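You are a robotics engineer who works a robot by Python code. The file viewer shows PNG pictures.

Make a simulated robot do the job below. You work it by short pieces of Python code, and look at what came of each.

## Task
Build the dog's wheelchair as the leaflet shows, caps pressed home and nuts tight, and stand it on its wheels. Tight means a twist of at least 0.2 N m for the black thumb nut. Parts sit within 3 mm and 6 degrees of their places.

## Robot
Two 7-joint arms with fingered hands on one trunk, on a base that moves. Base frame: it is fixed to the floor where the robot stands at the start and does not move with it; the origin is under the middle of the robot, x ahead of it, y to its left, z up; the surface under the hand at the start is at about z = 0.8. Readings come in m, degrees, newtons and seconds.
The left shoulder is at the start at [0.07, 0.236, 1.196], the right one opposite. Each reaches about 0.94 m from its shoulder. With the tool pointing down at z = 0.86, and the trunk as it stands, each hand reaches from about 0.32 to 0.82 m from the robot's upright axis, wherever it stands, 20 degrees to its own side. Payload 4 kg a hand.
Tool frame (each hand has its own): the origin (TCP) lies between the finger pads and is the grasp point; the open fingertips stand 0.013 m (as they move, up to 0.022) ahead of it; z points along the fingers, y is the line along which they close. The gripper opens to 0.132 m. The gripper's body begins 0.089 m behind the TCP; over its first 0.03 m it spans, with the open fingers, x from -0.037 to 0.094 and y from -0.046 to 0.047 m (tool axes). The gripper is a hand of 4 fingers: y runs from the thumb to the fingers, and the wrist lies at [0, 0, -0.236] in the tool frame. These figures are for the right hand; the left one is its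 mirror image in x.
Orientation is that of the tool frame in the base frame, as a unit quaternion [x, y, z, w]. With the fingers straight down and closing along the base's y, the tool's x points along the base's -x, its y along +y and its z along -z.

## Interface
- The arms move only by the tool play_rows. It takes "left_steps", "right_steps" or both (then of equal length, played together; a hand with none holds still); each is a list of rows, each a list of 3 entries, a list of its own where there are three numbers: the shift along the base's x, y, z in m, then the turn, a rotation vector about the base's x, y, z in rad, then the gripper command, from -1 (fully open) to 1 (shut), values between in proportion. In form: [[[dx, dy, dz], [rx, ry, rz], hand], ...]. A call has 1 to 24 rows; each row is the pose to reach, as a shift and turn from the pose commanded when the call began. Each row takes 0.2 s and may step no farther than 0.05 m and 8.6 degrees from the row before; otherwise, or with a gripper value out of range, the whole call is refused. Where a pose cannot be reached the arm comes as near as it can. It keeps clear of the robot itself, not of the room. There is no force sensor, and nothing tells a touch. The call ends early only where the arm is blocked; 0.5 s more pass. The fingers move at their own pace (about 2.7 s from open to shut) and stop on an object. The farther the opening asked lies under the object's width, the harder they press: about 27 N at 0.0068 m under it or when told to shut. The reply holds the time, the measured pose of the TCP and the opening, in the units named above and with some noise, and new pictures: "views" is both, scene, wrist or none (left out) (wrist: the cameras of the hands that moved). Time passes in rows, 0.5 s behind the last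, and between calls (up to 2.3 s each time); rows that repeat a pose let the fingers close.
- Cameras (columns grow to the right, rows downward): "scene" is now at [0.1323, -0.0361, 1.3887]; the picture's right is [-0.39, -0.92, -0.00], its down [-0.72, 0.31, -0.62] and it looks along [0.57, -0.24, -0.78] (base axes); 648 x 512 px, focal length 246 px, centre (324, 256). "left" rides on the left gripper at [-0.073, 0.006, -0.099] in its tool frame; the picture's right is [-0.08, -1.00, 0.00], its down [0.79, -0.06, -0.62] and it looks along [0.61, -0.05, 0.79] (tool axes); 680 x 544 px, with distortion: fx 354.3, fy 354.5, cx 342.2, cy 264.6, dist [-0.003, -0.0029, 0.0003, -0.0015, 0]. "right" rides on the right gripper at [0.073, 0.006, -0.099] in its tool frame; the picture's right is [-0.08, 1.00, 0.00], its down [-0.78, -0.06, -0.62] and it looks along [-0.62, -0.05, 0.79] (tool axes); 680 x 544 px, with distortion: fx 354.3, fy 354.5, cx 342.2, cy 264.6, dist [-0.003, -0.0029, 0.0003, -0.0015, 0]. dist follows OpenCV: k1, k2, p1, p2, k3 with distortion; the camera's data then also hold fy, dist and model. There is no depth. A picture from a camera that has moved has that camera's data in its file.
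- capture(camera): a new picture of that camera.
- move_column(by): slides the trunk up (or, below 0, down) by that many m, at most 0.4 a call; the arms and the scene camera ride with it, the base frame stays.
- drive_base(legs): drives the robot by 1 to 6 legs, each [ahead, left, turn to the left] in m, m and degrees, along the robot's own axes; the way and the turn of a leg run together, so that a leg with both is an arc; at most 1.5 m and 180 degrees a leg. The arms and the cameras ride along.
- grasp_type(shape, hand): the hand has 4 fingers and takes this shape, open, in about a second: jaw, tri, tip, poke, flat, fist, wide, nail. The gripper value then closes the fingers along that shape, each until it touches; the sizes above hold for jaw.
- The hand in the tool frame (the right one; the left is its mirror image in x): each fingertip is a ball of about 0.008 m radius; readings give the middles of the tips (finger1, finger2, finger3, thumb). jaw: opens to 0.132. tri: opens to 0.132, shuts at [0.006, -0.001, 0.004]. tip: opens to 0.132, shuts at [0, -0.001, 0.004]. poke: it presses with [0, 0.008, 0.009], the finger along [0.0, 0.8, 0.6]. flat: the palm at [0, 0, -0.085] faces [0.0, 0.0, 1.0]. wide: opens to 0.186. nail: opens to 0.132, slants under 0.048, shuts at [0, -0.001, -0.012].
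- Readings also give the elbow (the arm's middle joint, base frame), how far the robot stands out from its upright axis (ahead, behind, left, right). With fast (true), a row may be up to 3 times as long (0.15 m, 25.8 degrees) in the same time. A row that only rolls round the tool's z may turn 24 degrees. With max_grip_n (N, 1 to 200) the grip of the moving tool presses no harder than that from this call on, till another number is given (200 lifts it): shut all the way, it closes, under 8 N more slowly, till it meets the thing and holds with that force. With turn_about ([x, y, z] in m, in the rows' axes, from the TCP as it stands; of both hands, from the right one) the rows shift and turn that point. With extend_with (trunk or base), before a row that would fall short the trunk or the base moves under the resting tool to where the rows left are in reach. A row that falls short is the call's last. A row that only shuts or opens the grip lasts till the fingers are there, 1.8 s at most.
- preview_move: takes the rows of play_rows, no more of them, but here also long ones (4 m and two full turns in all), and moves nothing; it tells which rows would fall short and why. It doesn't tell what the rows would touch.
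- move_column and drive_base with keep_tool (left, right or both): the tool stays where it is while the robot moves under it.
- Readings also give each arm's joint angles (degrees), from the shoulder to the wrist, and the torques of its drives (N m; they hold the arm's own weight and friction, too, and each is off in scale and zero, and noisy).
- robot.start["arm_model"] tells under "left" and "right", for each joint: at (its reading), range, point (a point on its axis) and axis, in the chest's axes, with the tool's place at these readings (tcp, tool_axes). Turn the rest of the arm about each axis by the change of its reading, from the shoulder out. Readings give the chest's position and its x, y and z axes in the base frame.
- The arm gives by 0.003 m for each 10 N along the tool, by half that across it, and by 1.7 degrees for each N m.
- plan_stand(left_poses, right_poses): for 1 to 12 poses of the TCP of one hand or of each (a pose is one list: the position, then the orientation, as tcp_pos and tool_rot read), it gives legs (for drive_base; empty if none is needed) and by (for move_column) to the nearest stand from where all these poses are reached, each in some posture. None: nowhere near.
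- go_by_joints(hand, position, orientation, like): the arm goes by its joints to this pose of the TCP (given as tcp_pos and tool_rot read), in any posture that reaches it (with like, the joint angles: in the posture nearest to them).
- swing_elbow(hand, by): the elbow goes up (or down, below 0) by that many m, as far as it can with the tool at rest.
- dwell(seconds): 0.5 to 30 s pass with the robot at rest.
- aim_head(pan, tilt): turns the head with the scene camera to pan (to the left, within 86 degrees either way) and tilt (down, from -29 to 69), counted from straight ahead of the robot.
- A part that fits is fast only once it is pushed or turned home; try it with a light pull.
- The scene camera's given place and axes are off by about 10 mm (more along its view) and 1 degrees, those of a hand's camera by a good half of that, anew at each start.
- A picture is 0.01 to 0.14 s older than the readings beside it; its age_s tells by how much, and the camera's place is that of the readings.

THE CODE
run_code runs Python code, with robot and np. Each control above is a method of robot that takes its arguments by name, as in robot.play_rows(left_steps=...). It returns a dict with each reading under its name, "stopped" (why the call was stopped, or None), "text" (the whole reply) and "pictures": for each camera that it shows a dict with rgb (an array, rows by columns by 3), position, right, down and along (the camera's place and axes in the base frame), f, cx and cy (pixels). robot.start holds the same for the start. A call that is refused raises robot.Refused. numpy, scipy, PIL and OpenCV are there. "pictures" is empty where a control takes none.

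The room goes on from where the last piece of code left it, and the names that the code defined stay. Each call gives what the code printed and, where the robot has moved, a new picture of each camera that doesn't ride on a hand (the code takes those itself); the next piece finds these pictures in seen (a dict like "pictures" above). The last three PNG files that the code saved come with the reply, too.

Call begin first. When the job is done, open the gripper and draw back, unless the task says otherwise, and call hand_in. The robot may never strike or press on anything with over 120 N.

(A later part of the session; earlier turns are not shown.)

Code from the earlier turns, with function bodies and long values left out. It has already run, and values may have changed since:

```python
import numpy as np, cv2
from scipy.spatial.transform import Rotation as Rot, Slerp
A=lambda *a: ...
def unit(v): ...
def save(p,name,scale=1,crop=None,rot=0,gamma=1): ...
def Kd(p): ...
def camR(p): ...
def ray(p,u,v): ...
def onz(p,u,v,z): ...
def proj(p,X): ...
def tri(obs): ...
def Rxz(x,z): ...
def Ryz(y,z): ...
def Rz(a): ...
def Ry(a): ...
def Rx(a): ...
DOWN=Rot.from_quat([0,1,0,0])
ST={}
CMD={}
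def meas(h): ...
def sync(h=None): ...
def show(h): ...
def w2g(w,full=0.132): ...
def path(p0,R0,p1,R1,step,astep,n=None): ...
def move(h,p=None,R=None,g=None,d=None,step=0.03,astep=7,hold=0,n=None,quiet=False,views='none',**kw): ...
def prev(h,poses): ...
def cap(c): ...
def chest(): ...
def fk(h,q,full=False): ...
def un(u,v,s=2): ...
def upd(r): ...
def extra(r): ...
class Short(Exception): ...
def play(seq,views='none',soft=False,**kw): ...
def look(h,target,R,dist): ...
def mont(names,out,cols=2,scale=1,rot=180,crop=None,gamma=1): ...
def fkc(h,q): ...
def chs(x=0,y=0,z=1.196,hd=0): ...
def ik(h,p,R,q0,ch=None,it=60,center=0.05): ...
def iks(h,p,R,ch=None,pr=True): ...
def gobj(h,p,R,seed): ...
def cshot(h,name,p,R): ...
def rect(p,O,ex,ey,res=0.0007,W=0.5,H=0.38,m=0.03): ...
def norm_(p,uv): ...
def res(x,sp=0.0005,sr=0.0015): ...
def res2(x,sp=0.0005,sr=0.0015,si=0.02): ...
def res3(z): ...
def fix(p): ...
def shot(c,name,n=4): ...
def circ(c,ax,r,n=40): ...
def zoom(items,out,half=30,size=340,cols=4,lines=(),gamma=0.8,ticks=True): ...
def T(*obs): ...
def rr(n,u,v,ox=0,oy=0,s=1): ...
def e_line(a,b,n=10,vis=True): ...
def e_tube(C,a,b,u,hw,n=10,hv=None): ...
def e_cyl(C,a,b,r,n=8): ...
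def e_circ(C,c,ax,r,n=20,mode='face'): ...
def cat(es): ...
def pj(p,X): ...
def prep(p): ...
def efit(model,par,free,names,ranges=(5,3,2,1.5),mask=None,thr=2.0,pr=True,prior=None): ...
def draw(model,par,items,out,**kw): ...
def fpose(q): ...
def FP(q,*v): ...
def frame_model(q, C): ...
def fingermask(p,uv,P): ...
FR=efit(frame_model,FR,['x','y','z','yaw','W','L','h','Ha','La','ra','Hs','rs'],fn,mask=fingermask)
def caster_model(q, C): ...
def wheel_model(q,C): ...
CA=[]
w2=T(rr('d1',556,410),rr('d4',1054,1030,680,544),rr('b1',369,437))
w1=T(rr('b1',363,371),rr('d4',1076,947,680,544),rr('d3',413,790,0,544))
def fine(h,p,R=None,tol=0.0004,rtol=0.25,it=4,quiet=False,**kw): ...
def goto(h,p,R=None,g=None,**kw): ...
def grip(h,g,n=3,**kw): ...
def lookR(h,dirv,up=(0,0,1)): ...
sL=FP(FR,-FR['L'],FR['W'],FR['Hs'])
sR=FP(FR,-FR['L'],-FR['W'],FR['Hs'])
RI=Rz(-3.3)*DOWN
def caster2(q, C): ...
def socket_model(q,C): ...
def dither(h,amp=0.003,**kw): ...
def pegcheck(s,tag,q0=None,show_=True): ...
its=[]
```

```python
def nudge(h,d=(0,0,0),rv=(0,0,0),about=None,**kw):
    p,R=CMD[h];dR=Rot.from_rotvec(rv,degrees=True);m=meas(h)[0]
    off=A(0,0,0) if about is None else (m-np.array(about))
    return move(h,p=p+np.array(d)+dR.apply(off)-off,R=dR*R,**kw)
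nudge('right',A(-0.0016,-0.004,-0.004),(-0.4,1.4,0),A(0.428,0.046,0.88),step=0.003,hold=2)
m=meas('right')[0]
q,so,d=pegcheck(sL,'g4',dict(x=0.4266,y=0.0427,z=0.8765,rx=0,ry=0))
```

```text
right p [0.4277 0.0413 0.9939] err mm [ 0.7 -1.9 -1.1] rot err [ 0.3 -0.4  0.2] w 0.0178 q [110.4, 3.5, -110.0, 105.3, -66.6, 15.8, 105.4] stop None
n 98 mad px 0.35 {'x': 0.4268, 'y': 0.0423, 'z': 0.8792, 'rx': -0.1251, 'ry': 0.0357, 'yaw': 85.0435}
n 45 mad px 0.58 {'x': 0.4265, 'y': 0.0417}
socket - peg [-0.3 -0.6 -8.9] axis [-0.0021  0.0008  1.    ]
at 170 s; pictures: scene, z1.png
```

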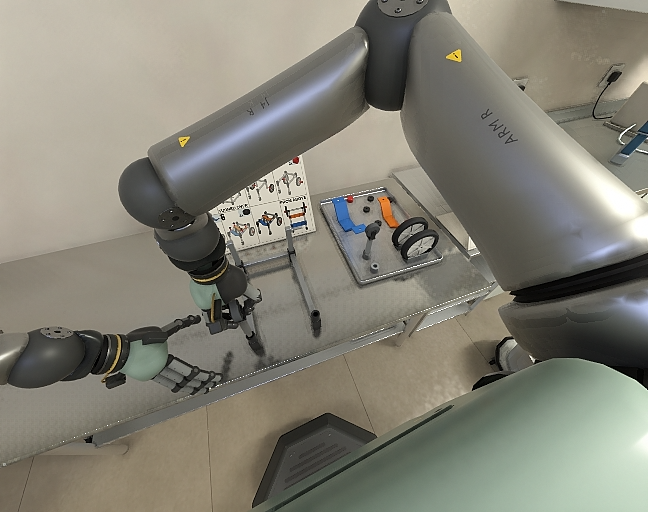

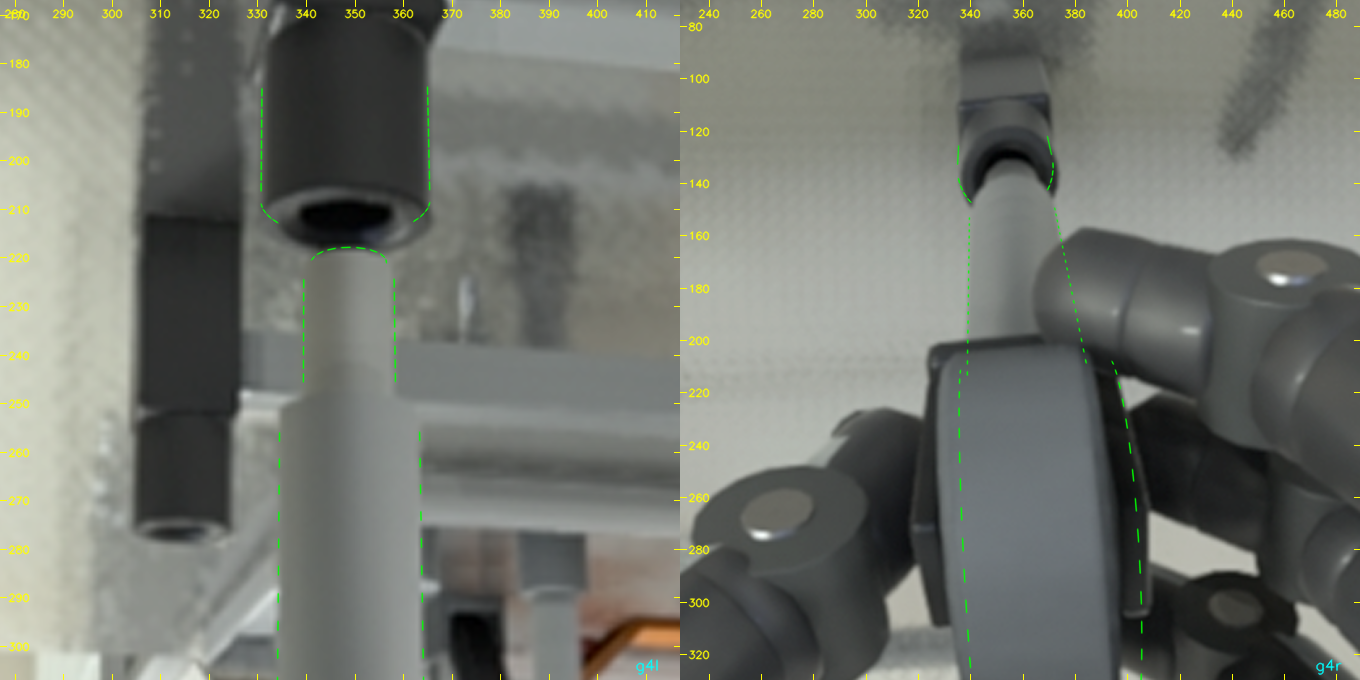

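```python
its=[];its2=[]
def descend(h,dirv,steps,tag,tgt,other,lim=0.0035,half=50):
    its=[];its2=[];e0=(meas(h)[0]-CMD[h][0])@dirv
    for i,s in enumerate(steps):
        move(h,d=np.array(dirv)*s,step=0.002,quiet=True); shot(other,tag+'o%d'%i,2); shot(h,tag+'h%d'%i,2)
        its.append((tag+'o%d'%i,tgt,half));its2.append((tag+'h%d'%i,tgt,half))
        e=(meas(h)[0]-CMD[h][0])@dirv-e0;print(i,meas(h)[0],'lag mm',round(-e*1000,1),ST[h+'_joint torques'],ST[h+'_gripper_width'])
        if -e>lim: break
    zoom(its+its2,'z1.png',size=300,cols=len(its))
descend('right',A(0,0,-1),[0.005,0.004,0.004,0.004],'i',sL,'left')
```

```text
0 [0.4275 0.0416 0.9886] lag mm -0.3 [17.9, 3.21, 7.46, -3.39, 0.02, -0.03, 0.07] 0.0178
1 [0.4279 0.0418 0.983 ] lag mm -1.9 [18.82, 3.17, 7.74, -2.84, -0.11, 0.04, 0.13] 0.0177
2 [0.4275 0.0437 0.9798] lag mm -1.1 [18.38, 2.37, 7.18, -2.9, 0.17, 0.0, 0.17] 0.0178
3 [0.4276 0.041  0.9761] lag mm -0.8 [17.96, 3.01, 7.41, -2.74, 0.15, 0.12, 0.13] 0.0174
at 174 s; pictures: scene, z1.png
```

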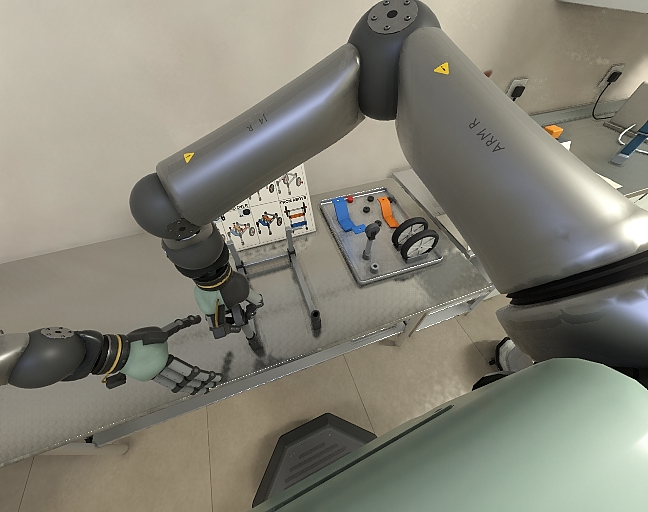

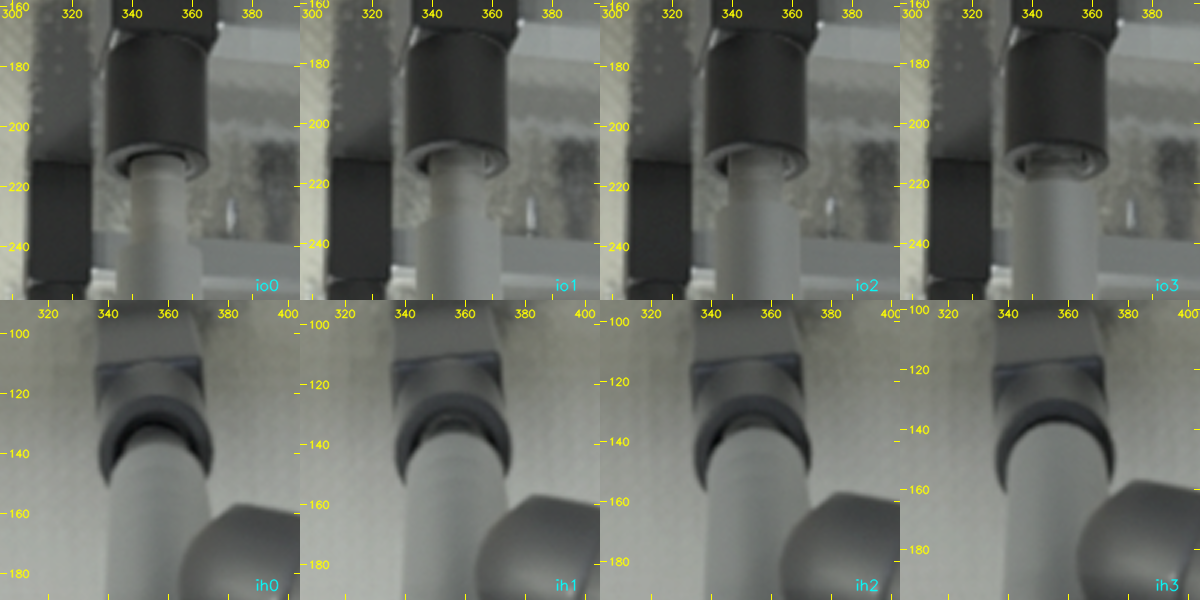

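```python
m=meas('right')[0]
q=dict(x=0.4266,y=0.042,z=0.8595,rx=0,ry=-1,yaw=87,H=0.1315,rt=0.0089,rp=0.0059,hw=0.0079,rw=0.0215)
def cas3(q,C):
    es=caster2(q,C);return es[:2]+es[5:]
q=efit(cas3,q,['x','y','z','rx','ry','yaw'],['io3','ih3'],ranges=(8,5,2.5,1.5),prior=dict(z=0.002))
draw(lambda _,C:cas3(q,C)+frame_model(FR,C),None,[('io3',sL+A(0,0,0.06),150),('ih3',sL+A(0,0,0.11),170)],'z1.png',size=680)
```

```text
n 77 mad px 0.36 {'x': 0.4265, 'y': 0.0437, 'z': 0.86, 'rx': -0.0921, 'ry': -1.3244, 'yaw': 84.821}
at 174 s; pictures: z1.png
```

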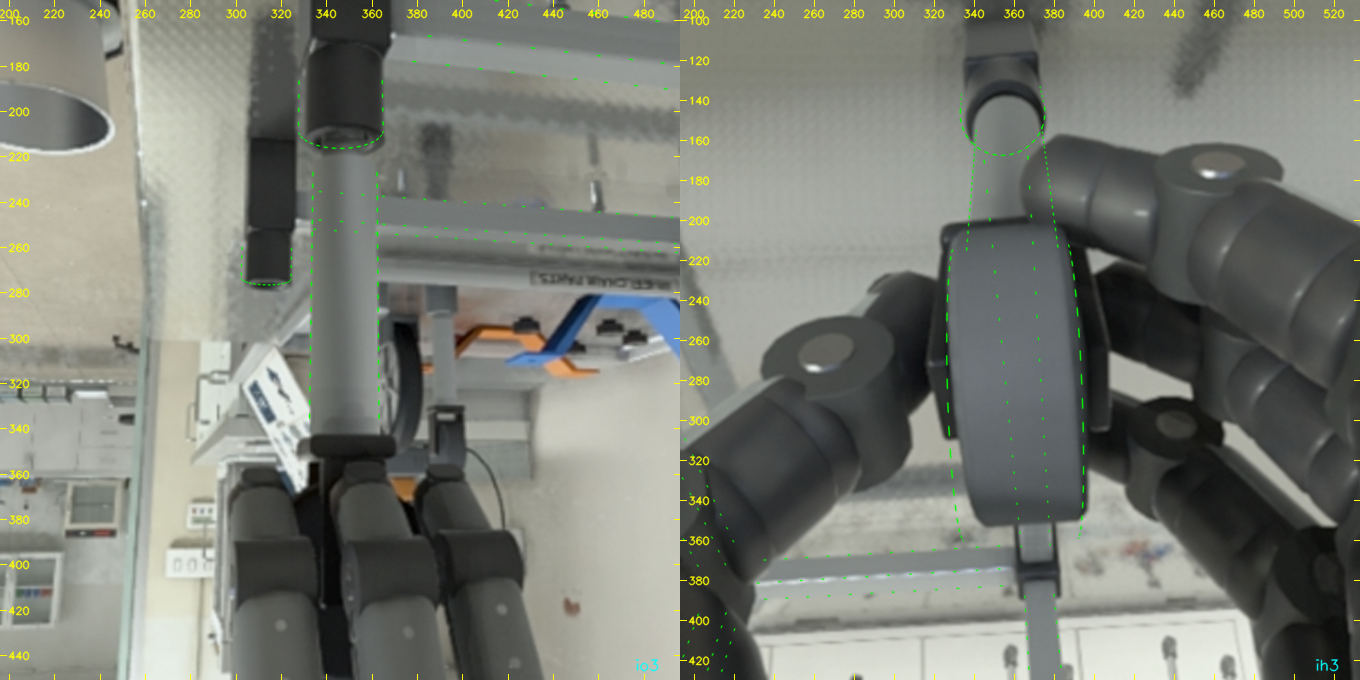

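```python
descend('right',A(0,0,-1),[0.004,0.003,0.003,0.003],'i',sL,'left',lim=0.005)
```

```text
0 [0.4272 0.0435 0.9729] lag mm 0.8 [18.02, 2.07, 7.64, -3.12, 0.15, 0.09, 0.09] 0.0174
1 [0.4271 0.0425 0.9676] lag mm -1.5 [18.45, 2.58, 7.29, -3.23, -0.15, -0.05, 0.11] 0.0174
2 [0.427  0.0426 0.9678] lag mm 1.7 [16.61, 2.84, 5.35, -2.64, -0.26, -0.1, 0.04] 0.0174
3 [0.4285 0.0422 0.9667] lag mm 3.6 [14.87, 1.49, 3.7, -2.79, -0.3, -0.15, 0.01] 0.0173
at 176 s; pictures: scene, z1.png
```

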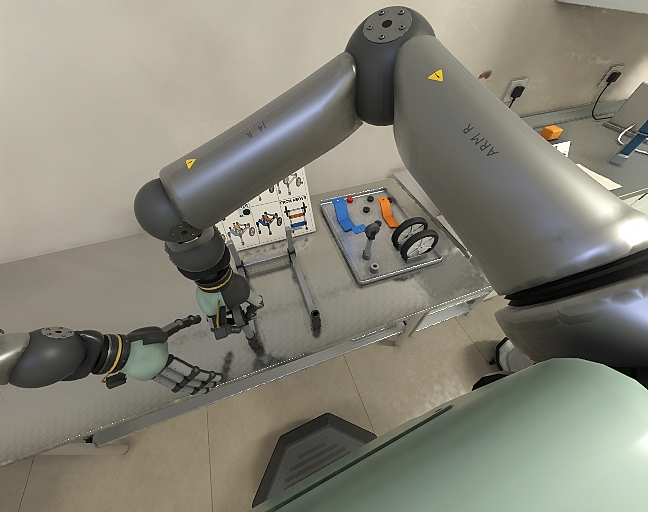

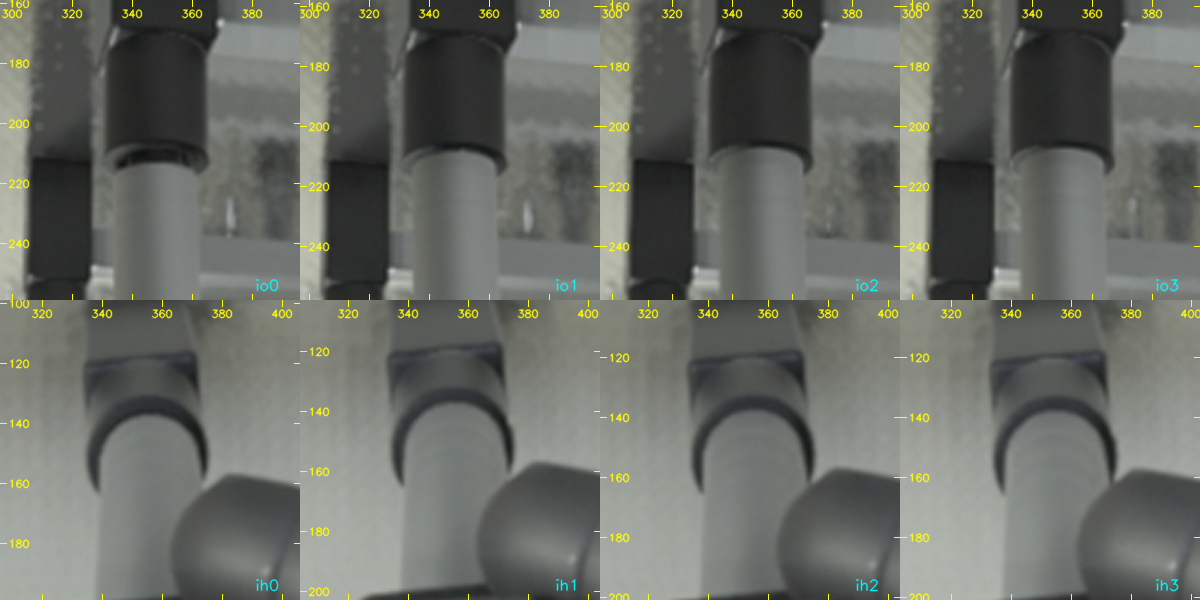

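```python
move('right',d=A(0,0,-0.003),step=0.002,hold=2); print(ST['right_joint torques'])
shot('left','j0')
move('right',d=A(0,0,0.008),step=0.002)
move('right',d=A(0,0,0.006),step=0.002,hold=2); print(ST['right_joint torques'])
shot('left','j1')
move('right',d=A(0,0,-0.006),step=0.002,hold=1)
shot('left','j2')
zoom([(n,(350,180),70) for n in('j0','j1','j2')],'z1.png',size=480)
```

```text
right p [0.4277 0.0422 0.9667] err mm [ 0.7 -1.   4.7] rot err [ 0.2 -0.   0.2] w 0.0173 q [107.6, 2.5, -112.6, 103.6, -64.6, 13.5, 104.5] stop None
[12.54, 2.0, 2.29, -2.0, -0.35, -0.34, 0.12]
right p [0.4279 0.0408 0.9681] err mm [ 0.9 -2.4 -1.9] rot err [ 0.2 -0.   0.3] w 0.0167 q [107.8, 2.8, -112.3, 104.1, -64.9, 13.5, 104.7] stop None
right p [0.428  0.0407 0.9721] err mm [ 1.  -2.5 -3.9] rot err [0.3 0.2 0.3] w 0.0166 q [108.3, 2.9, -111.9, 104.2, -65.3, 14.1, 104.6] stop None
[18.87, 2.15, 8.2, -3.22, 0.16, 0.23, 0.08]
right p [0.428  0.0412 0.9688] err mm [ 1.  -2.  -1.2] rot err [0.2 0.1 0.3] w 0.0166 q [107.7, 2.6, -112.2, 103.8, -65.1, 13.6, 104.5] stop None
at 181 s; pictures: scene, z1.png
```

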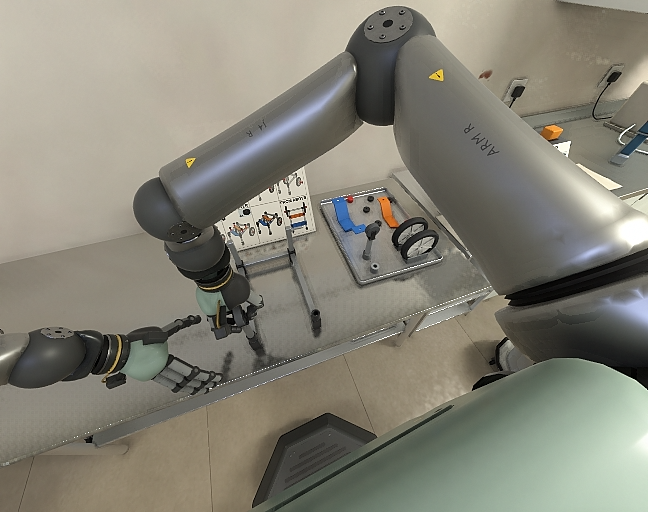

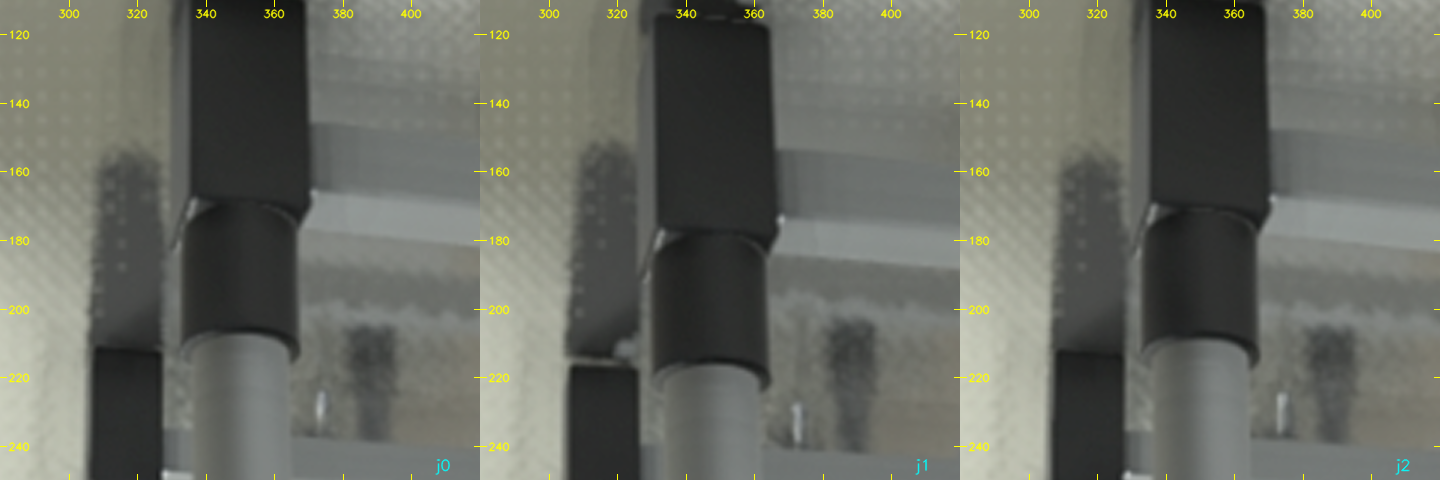

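```python
move('right',d=A(0,0,-0.002),hold=1,quiet=True)
grip('right',w2g(0.05))
move('right',d=A(0,0,0.085),step=0.015)
Rl=lookR('left',A(0.15,-1,-0.2))
move('left',p=A(0.365,0.14,0.93),R=Rl)
cp=FP(CA[1],0,0,0); RP=Rz(85.0)*DOWN; ax=RP.apply(A(0,1,0))
move('right',p=A(0.5,-0.25,1.06),R=Rz(40)*DOWN,quiet=True)
move('right',p=cp+A(0,0,0.07),R=RP,g=w2g(0.04),hold=2)
shot('right','k1')
q=efit(caster_model,CA[1],['x','y','yaw'],['k1'],ranges=(4,2,1.5),prior=dict(x=0.002,y=0.002,yaw=2))
draw(caster_model,q,[('k1',cp-A(0,0,0.04),120)],'z1.png',size=600)
```

```text
grip right 0.0507 [[0.0231, 0.0326, 0.0051], [-0.0001, 0.0332, 0.0046], [-0.0223, 0.0321, 0.0045], [0.0004, -0.0357, 0.0035]] [0.429, 0.0416, 0.9662]
right p [0.4276 0.0417 1.0514] err mm [ 0.6 -1.5 -1.6] rot err [0.3 0.1 0.2] w 0.0507 q [115.7, 5.0, -105.8, 105.4, -69.9, 22.5, 104.8] stop None
left p [0.3602 0.1392 0.9297] err mm [-4.8 -0.8 -0.3] rot err [-0.1  0.3 -0.1] w 0.1319 q [92.3, 73.9, -122.5, 134.8, -30.6, -0.1, -36.5] stop None
right p [ 0.5743 -0.3826  1.0037] err mm [-1.3 -3.1 -3.3] rot err [-0.1  0.3  0.1] w 0.0389 q [118.6, 45.4, -133.4, 86.8, -69.1, 20.9, -47.6] stop None
n 53 mad px 0.34 {'x': 0.5754, 'y': -0.3807, 'yaw': -4.5968}
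at 192 s; pictures: scene, z1.png
```

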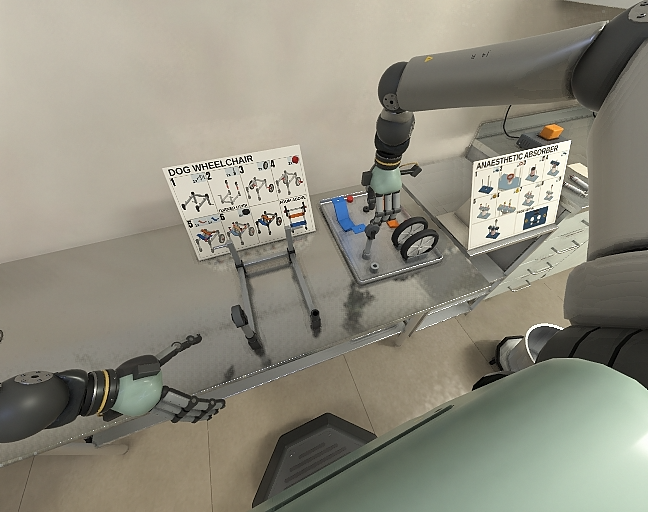

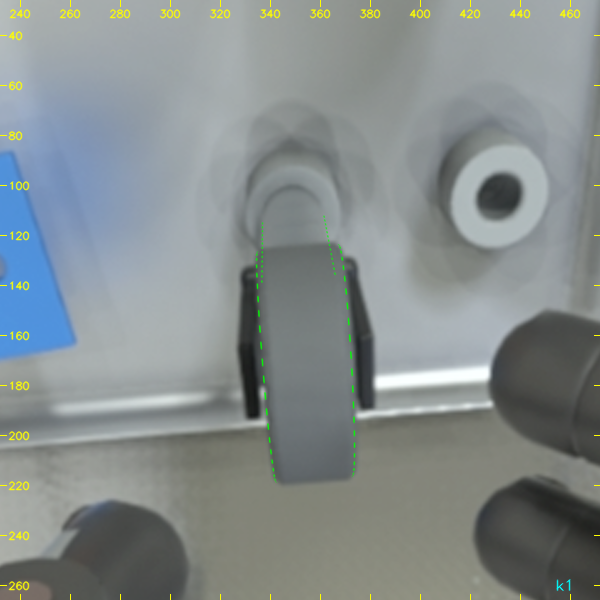

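```python
def rebias(h,d): CMD[h]=(CMD[h][0]+np.array(d)/1000,CMD[h][1])
rebias('right',(-0.3,-1.9,-1.7)); rebias('left',(-3.5,-0.3,-1))
cp=A(0.5755,-0.380,0.937)
move('right',p=cp+A(0,0,0.03),step=0.02)
move('right',p=cp-ax*(-0.001)+A(0,0,0.0),step=0.008,hold=1)
grip('right',1.0,max_grip_n=25); show('right')
move('right',d=A(0,0,0.03),step=0.004)
move('right',d=A(0,0,0.06),step=0.015)
shot('right','k2')
move('right',p=A(0.48,-0.22,1.04),R=Rz(40)*DOWN,quiet=True)
move('right',p=A(sR[0]+0.001,sR[1]+0.002,1.035),R=RI,quiet=True)
move('right',p=A(sR[0]+0.001,sR[1]+0.002,1.011),step=0.006,hold=2)
q,so,d=pegcheck(sR,'k3',dict(z=0.881,rx=0,ry=0))
```

```text
right p [ 0.5759 -0.3803  0.9665] err mm [ 0.4 -0.3 -0.5] rot err [0.1 0.6 0.1] w 0.0389 q [111.4, 46.4, -129.2, 85.1, -68.1, 16.6, -48.3] stop None
right p [ 0.5752 -0.379   0.9374] err mm [0.7 0.9 0.4] rot err [0.1 0.6 0.1] w 0.0389 q [107.3, 46.6, -127.4, 84.2, -66.7, 14.2, -48.6] stop None
grip right 0.0181 [[0.0227, 0.0145, 0.005], [-0.0001, 0.0193, 0.004], [-0.023, 0.0115, 0.0048], [-0.0002, -0.0201, 0.0026]] [0.5752, -0.3787, 0.9373]
right p [ 0.5752 -0.3787  0.9373] err mm [0.7 1.2 0.3] rot err [0.1 0.6 0.1] w 0.0181 q [107.2, 46.6, -127.4, 84.3, -66.7, 14.2, -48.6] stop None
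right p [ 0.5741 -0.378   0.9675] err mm [-0.4  1.9  0.5] rot err [0.  0.3 0.2] w 0.0181 q [110.4, 47.3, -126.5, 85.5, -70.1, 15.3, -48.7] stop None
right p [ 0.5759 -0.3791  1.0277] err mm [1.4 0.8 0.7] rot err [0.  0.3 0.2] w 0.0183 q [116.4, 47.4, -124.8, 85.5, -76.8, 18.7, -50.3] stop None
right p [ 0.4166 -0.1266  1.0115] err mm [-0.2 -0.8  0.5] rot err [ 0.3 -0.   0.1] w 0.0177 q [114.0, 32.0, -112.9, 125.8, -70.0, 10.7, 94.8] stop None
n 90 mad px 0.43 {'x': 0.418, 'y': -0.1262, 'z': 0.8824, 'rx': -0.8107, 'ry': -1.44, 'yaw': 84.6925}
n 55 mad px 0.32 {'x': 0.4185, 'y': -0.1282}
socket - peg [  0.5  -1.9 -12.1] axis [-0.0164 -0.0237  0.9996]
at 205 s; pictures: scene, z1.png
```

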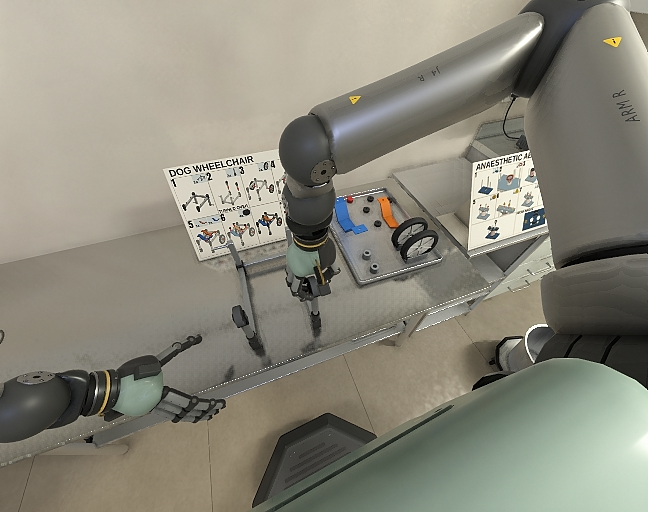

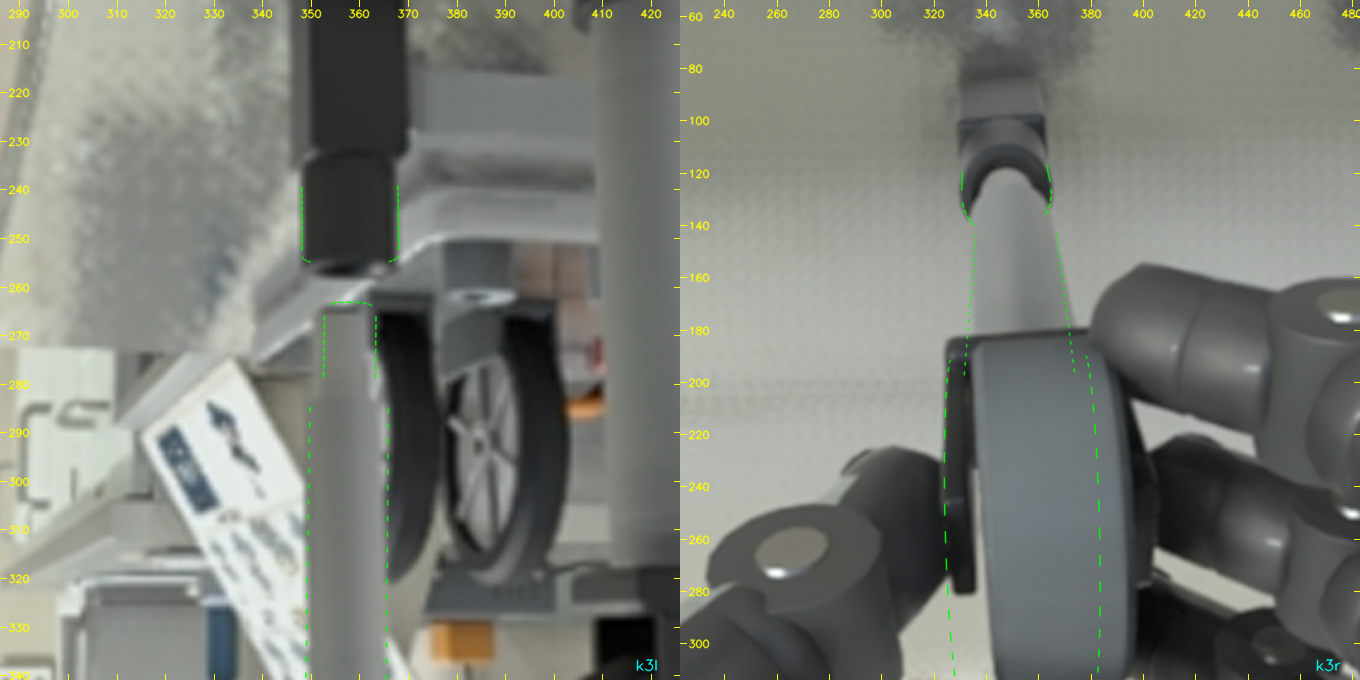

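```python
m=meas('right')[0]
q,so,d=pegcheck(sR,'k3',dict(x=0.4175,y=m[1]-0.001,z=0.8825,rx=-0.3,ry=0.3,yaw=86.7))
```

```text
n 118 mad px 0.3 {'x': 0.4167, 'y': -0.1274, 'z': 0.88, 'rx': 0.1329, 'ry': 0.2511, 'yaw': 85.7802}
n 56 mad px 0.3 {'x': 0.4185, 'y': -0.1282}
socket - peg [ 1.8 -0.8 -9.7] axis [0.0026 0.0042 1.    ]
at 205 s; pictures: z1.png
```

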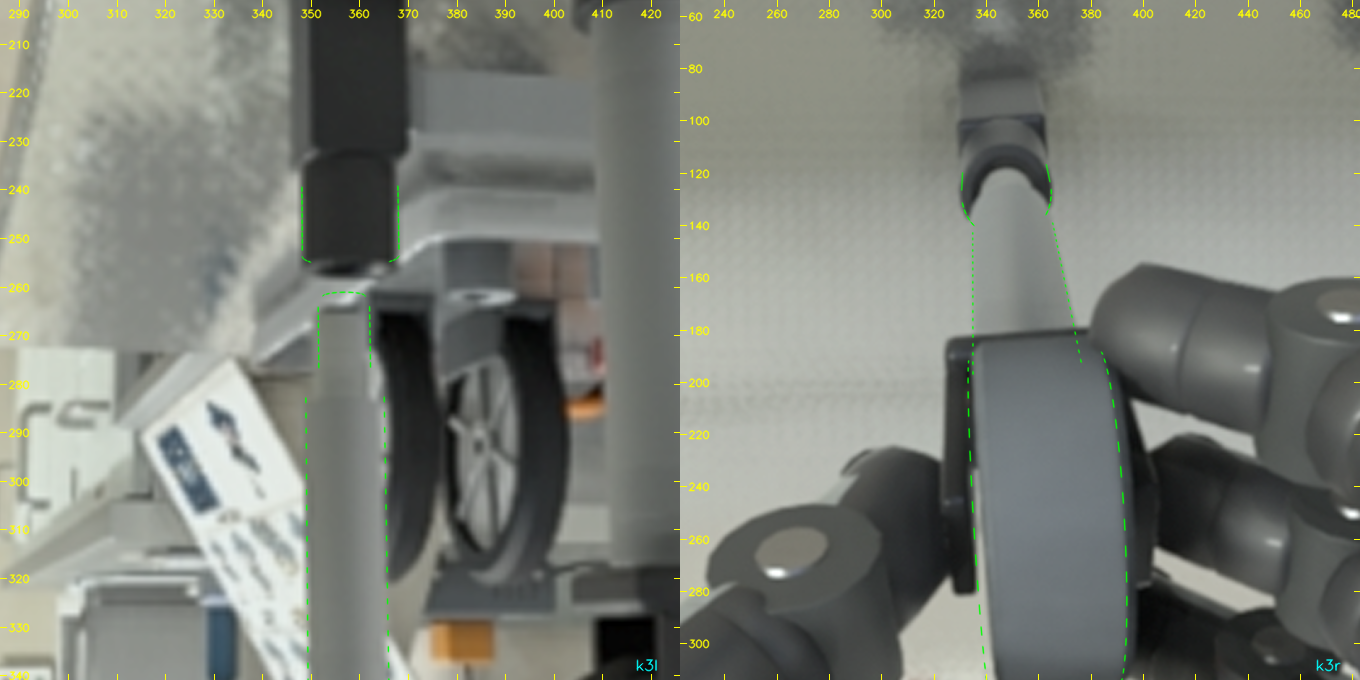

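```python
nudge('right',A(0.0016,-0.0006,-0.006),(0,0,0.7),step=0.002,hold=1)
q,so,d=pegcheck(sR,'k4',dict(x=0.4183,y=-0.128,z=0.8755,rx=0.1,ry=0.3,yaw=86.7))
```

```text
right p [ 0.4199 -0.1272  1.0057] err mm [ 1.5 -0.8  0.7] rot err [ 0.3 -0.  -0. ] w 0.0177 q [113.2, 31.8, -113.4, 125.2, -69.7, 9.9, 93.8] stop None
n 122 mad px 0.26 {'x': 0.4179, 'y': -0.1277, 'z': 0.8751, 'rx': 0.855, 'ry': 0.0607, 'yaw': 84.3885}
n 55 mad px 0.34 {'x': 0.4185, 'y': -0.1284}
socket - peg [ 0.7 -0.7 -4.8] axis [ 0.015  -0.0004  0.9999]
at 206 s; pictures: scene, z1.png
```

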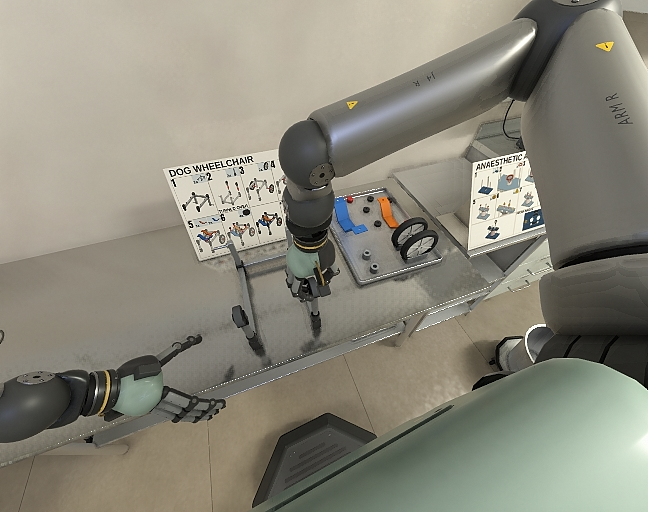

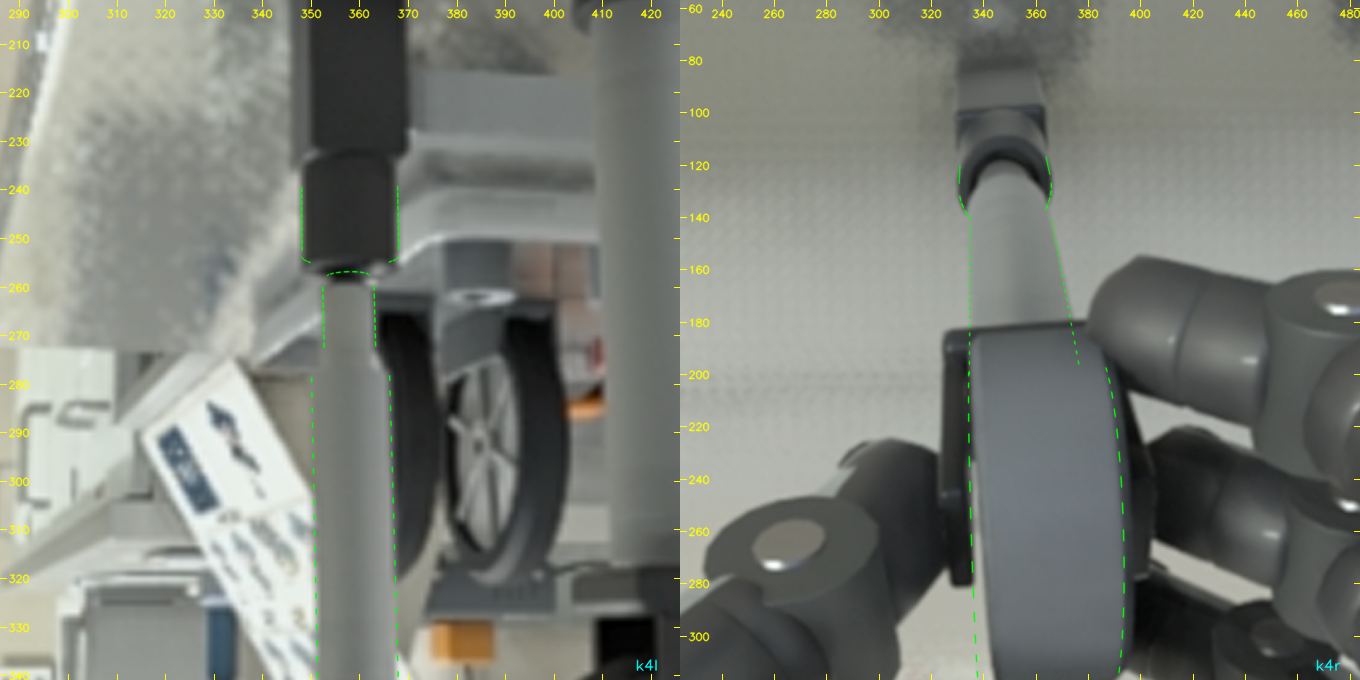

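```python
nudge('right',A(0.0004,-0.0005,-0.002),step=0.002)
descend('right',A(0,0,-1),[0.005,0.004,0.006,0.006,0.004],'i',sR,'left',lim=0.003,half=40)
```

```text
right p [ 0.4195 -0.1272  1.0029] err mm [ 0.7 -0.3 -0.1] rot err [ 0.3 -0.  -0. ] w 0.0177 q [113.0, 31.9, -113.5, 125.2, -69.6, 9.6, 93.6] stop None
0 [ 0.4195 -0.1271  0.9987] lag mm 0.8 [16.5, -0.78, 6.71, -2.66, 0.01, 0.02, 0.1] 0.0177
1 [ 0.4196 -0.1268  0.9949] lag mm 1.0 [16.47, -0.03, 6.72, -2.15, 0.05, 0.08, 0.06] 0.0176
2 [ 0.4199 -0.1269  0.9875] lag mm -0.4 [17.13, -0.64, 7.06, -2.31, 0.02, 0.04, 0.08] 0.0182
3 [ 0.4191 -0.1257  0.9827] lag mm 0.8 [16.59, -0.71, 7.31, -1.79, 0.07, 0.03, 0.13] 0.0182
4 [ 0.4193 -0.1253  0.9799] lag mm 2.0 [14.09, -1.14, 6.25, -2.2, 0.77, 0.0, 0.1] 0.0184
at 211 s; pictures: scene, z1.png
```

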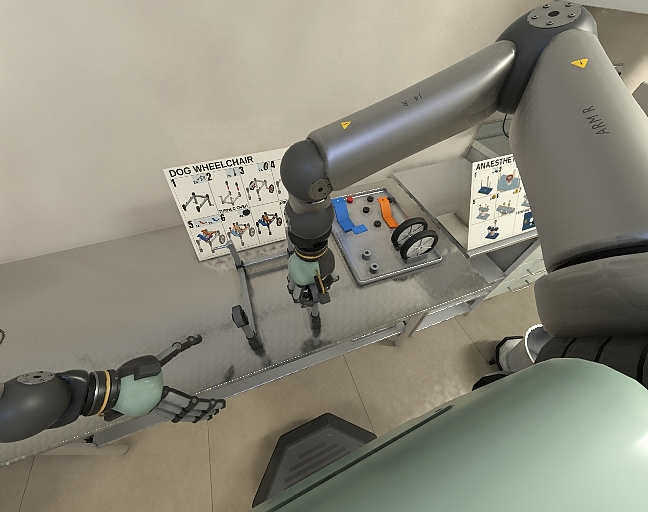

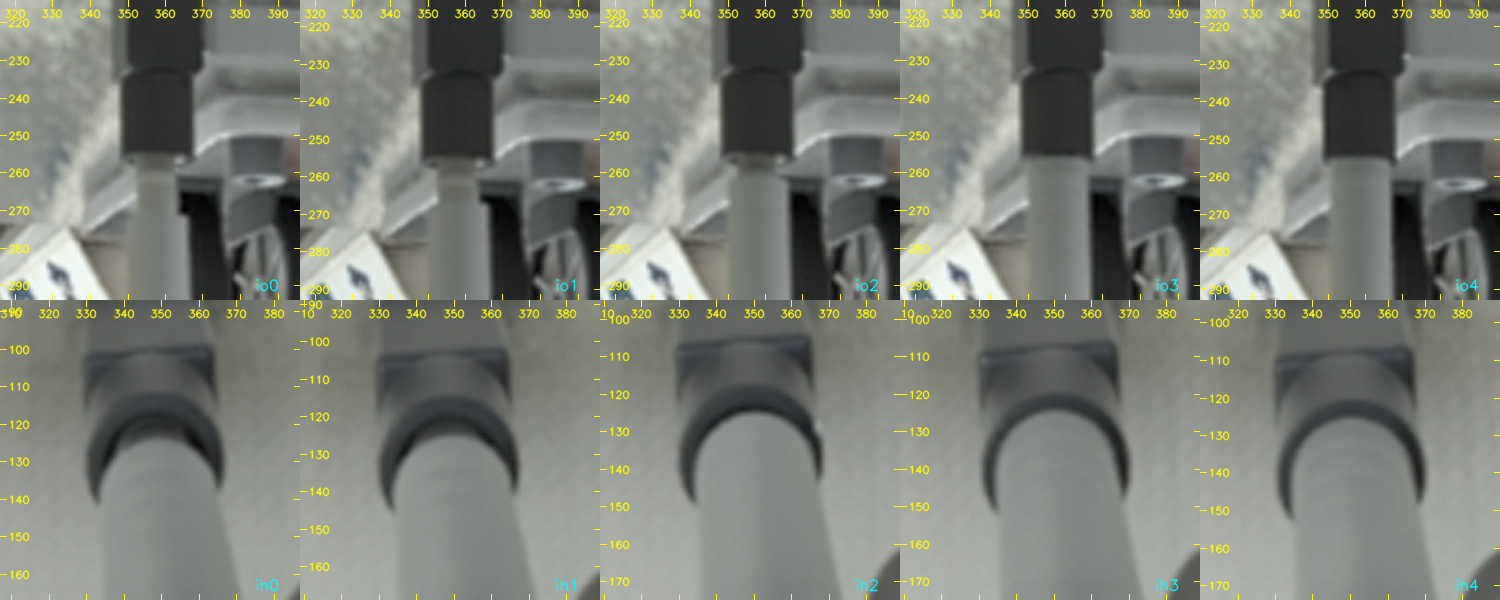

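```python
move('right',d=A(0,0,-0.004),step=0.002,hold=2); print(ST['right_joint torques'])
shot('left','j0')
move('right',d=A(0,0,0.006),step=0.002)
move('right',d=A(0,0,0.007),step=0.002,hold=2); print(ST['right_joint torques'])
shot('left','j1')
move('right',d=A(0,0,-0.008),step=0.002,hold=1)
shot('left','j2')
zoom([(n,(365,235),50) for n in('j0','j1','j2')],'z1.png',size=480)
```

```text
right p [ 0.4193 -0.1258  0.9794] err mm [0.5 1.1 5.4] rot err [ 0.1 -0.1 -0. ] w 0.0186 q [110.0, 31.4, -114.8, 124.2, -68.6, 6.2, 92.9] stop None
[12.89, -0.67, 3.66, -2.34, 0.25, -0.36, 0.03]
right p [ 0.4187 -0.1276  0.9805] err mm [-0.1 -0.7  0.5] rot err [ 0.1 -0.  -0. ] w 0.0183 q [110.1, 31.3, -114.6, 124.3, -68.8, 6.4, 93.2] stop None
right p [ 0.4199 -0.1259  0.9862] err mm [ 1.1  1.  -0.8] rot err [ 0.1 -0.  -0. ] w 0.0181 q [110.6, 31.5, -114.1, 124.5, -69.2, 7.1, 93.3] stop None
[17.76, 0.0, 7.63, -2.35, -0.14, 0.18, 0.07]
right p [ 0.4183 -0.1271  0.9795] err mm [-0.5 -0.2  0.5] rot err [ 0.3 -0.1 -0. ] w 0.0182 q [110.7, 31.2, -115.4, 124.4, -68.0, 6.6, 93.2] stop None
at 215 s; pictures: scene, z1.png
```

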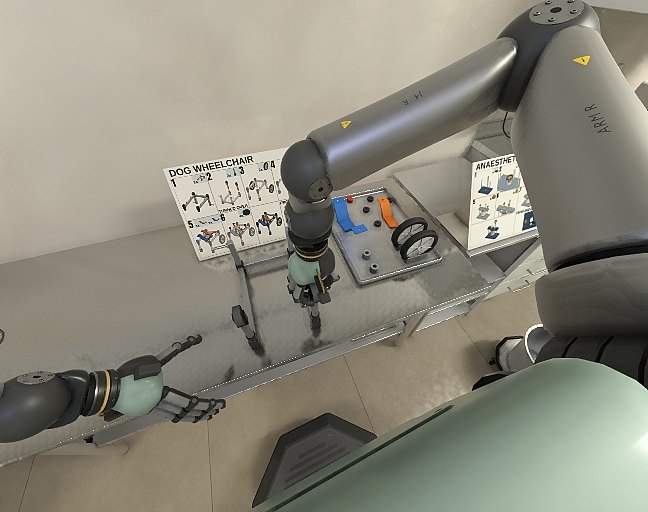

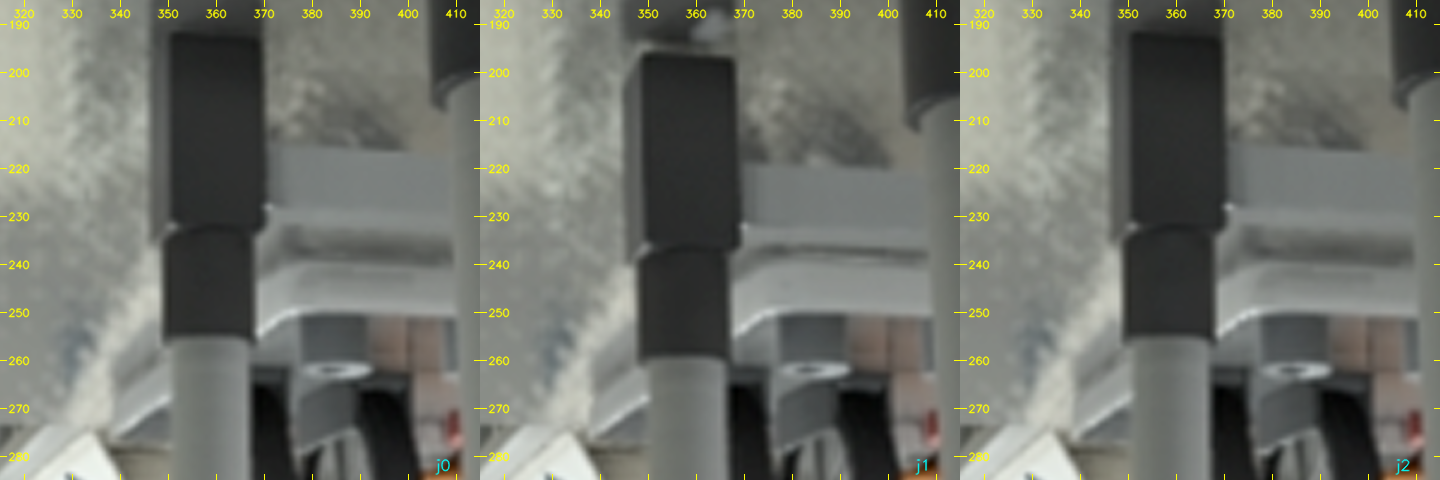

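```python
grip('right',w2g(0.05))
move('right',d=A(0,0,0.075),step=0.015,quiet=True)
move('right',g=-1,p=A(0.42,-0.30,1.06),quiet=True)
Rr=lookR('right',A(1,-0.45,-0.45)); pr=look('right',A(0.51,-0.529,0.87),Rr,0.24); print(pr); iks('right',pr,Rr)
move('right',p=pr+A(0,0,0.06),R=Rr,soft=True,quiet=True)
cshot('right','m1',pr,Rr)
WH=[]
for c in(w2,w1):
    q=dict(x=c[0]+0.01,y=c[1],z=0.870,rx=0,ry=0,yaw=-4.6,R=0.064,hw=0.008,hi=0.009,ri=0.052)
    WH.append(q)
WH[1]['x']=0.570;WH[1]['y']=-0.534
mont(['m1'],'m.png',1,2)
draw(wheel_model,WH[0],[(n,FP(WH[0],0,0,0),130) for n in('d1','d4','b2','e2')],'z1.png',size=680,cols=2)
```

```text
grip right 0.0497 [[0.0231, 0.0331, 0.0049], [-0.0001, 0.0331, 0.0043], [-0.0228, 0.0325, 0.0058], [0.0002, -0.0345, 0.0037]] [0.4196, -0.1271, 0.9782]
[ 0.41   -0.4841  0.911 ]
   cur [ 61.  97. -88. 128. -44. -35.  38.] margin 16 elbow [ 0.06 -0.58  1.31]
   nat [  -5.    1.   29.  128.   44.  -97. -142.] margin 16 elbow [ 0.07 -0.25  0.95]
   upC [-38.  67.  29. 127. -67. -41.  30.] margin 17 elbow [ 0.01 -0.56  1.18]
   upB [ 99.  -6. 121. 127.  61. -39.  83.] margin 17 elbow [ 0.42 -0.22  1.34]
right p [ 0.4106 -0.4857  0.9103] err mm [ 0.6 -1.6 -0.7] rot err [ 0.1 -0.1  0.3] w 0.132 q [105.8, 100.3, -127.2, 128.3, -51.3, -36.8, 35.7] stop None
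at 225 s; pictures: scene, m.png, z1.png
```

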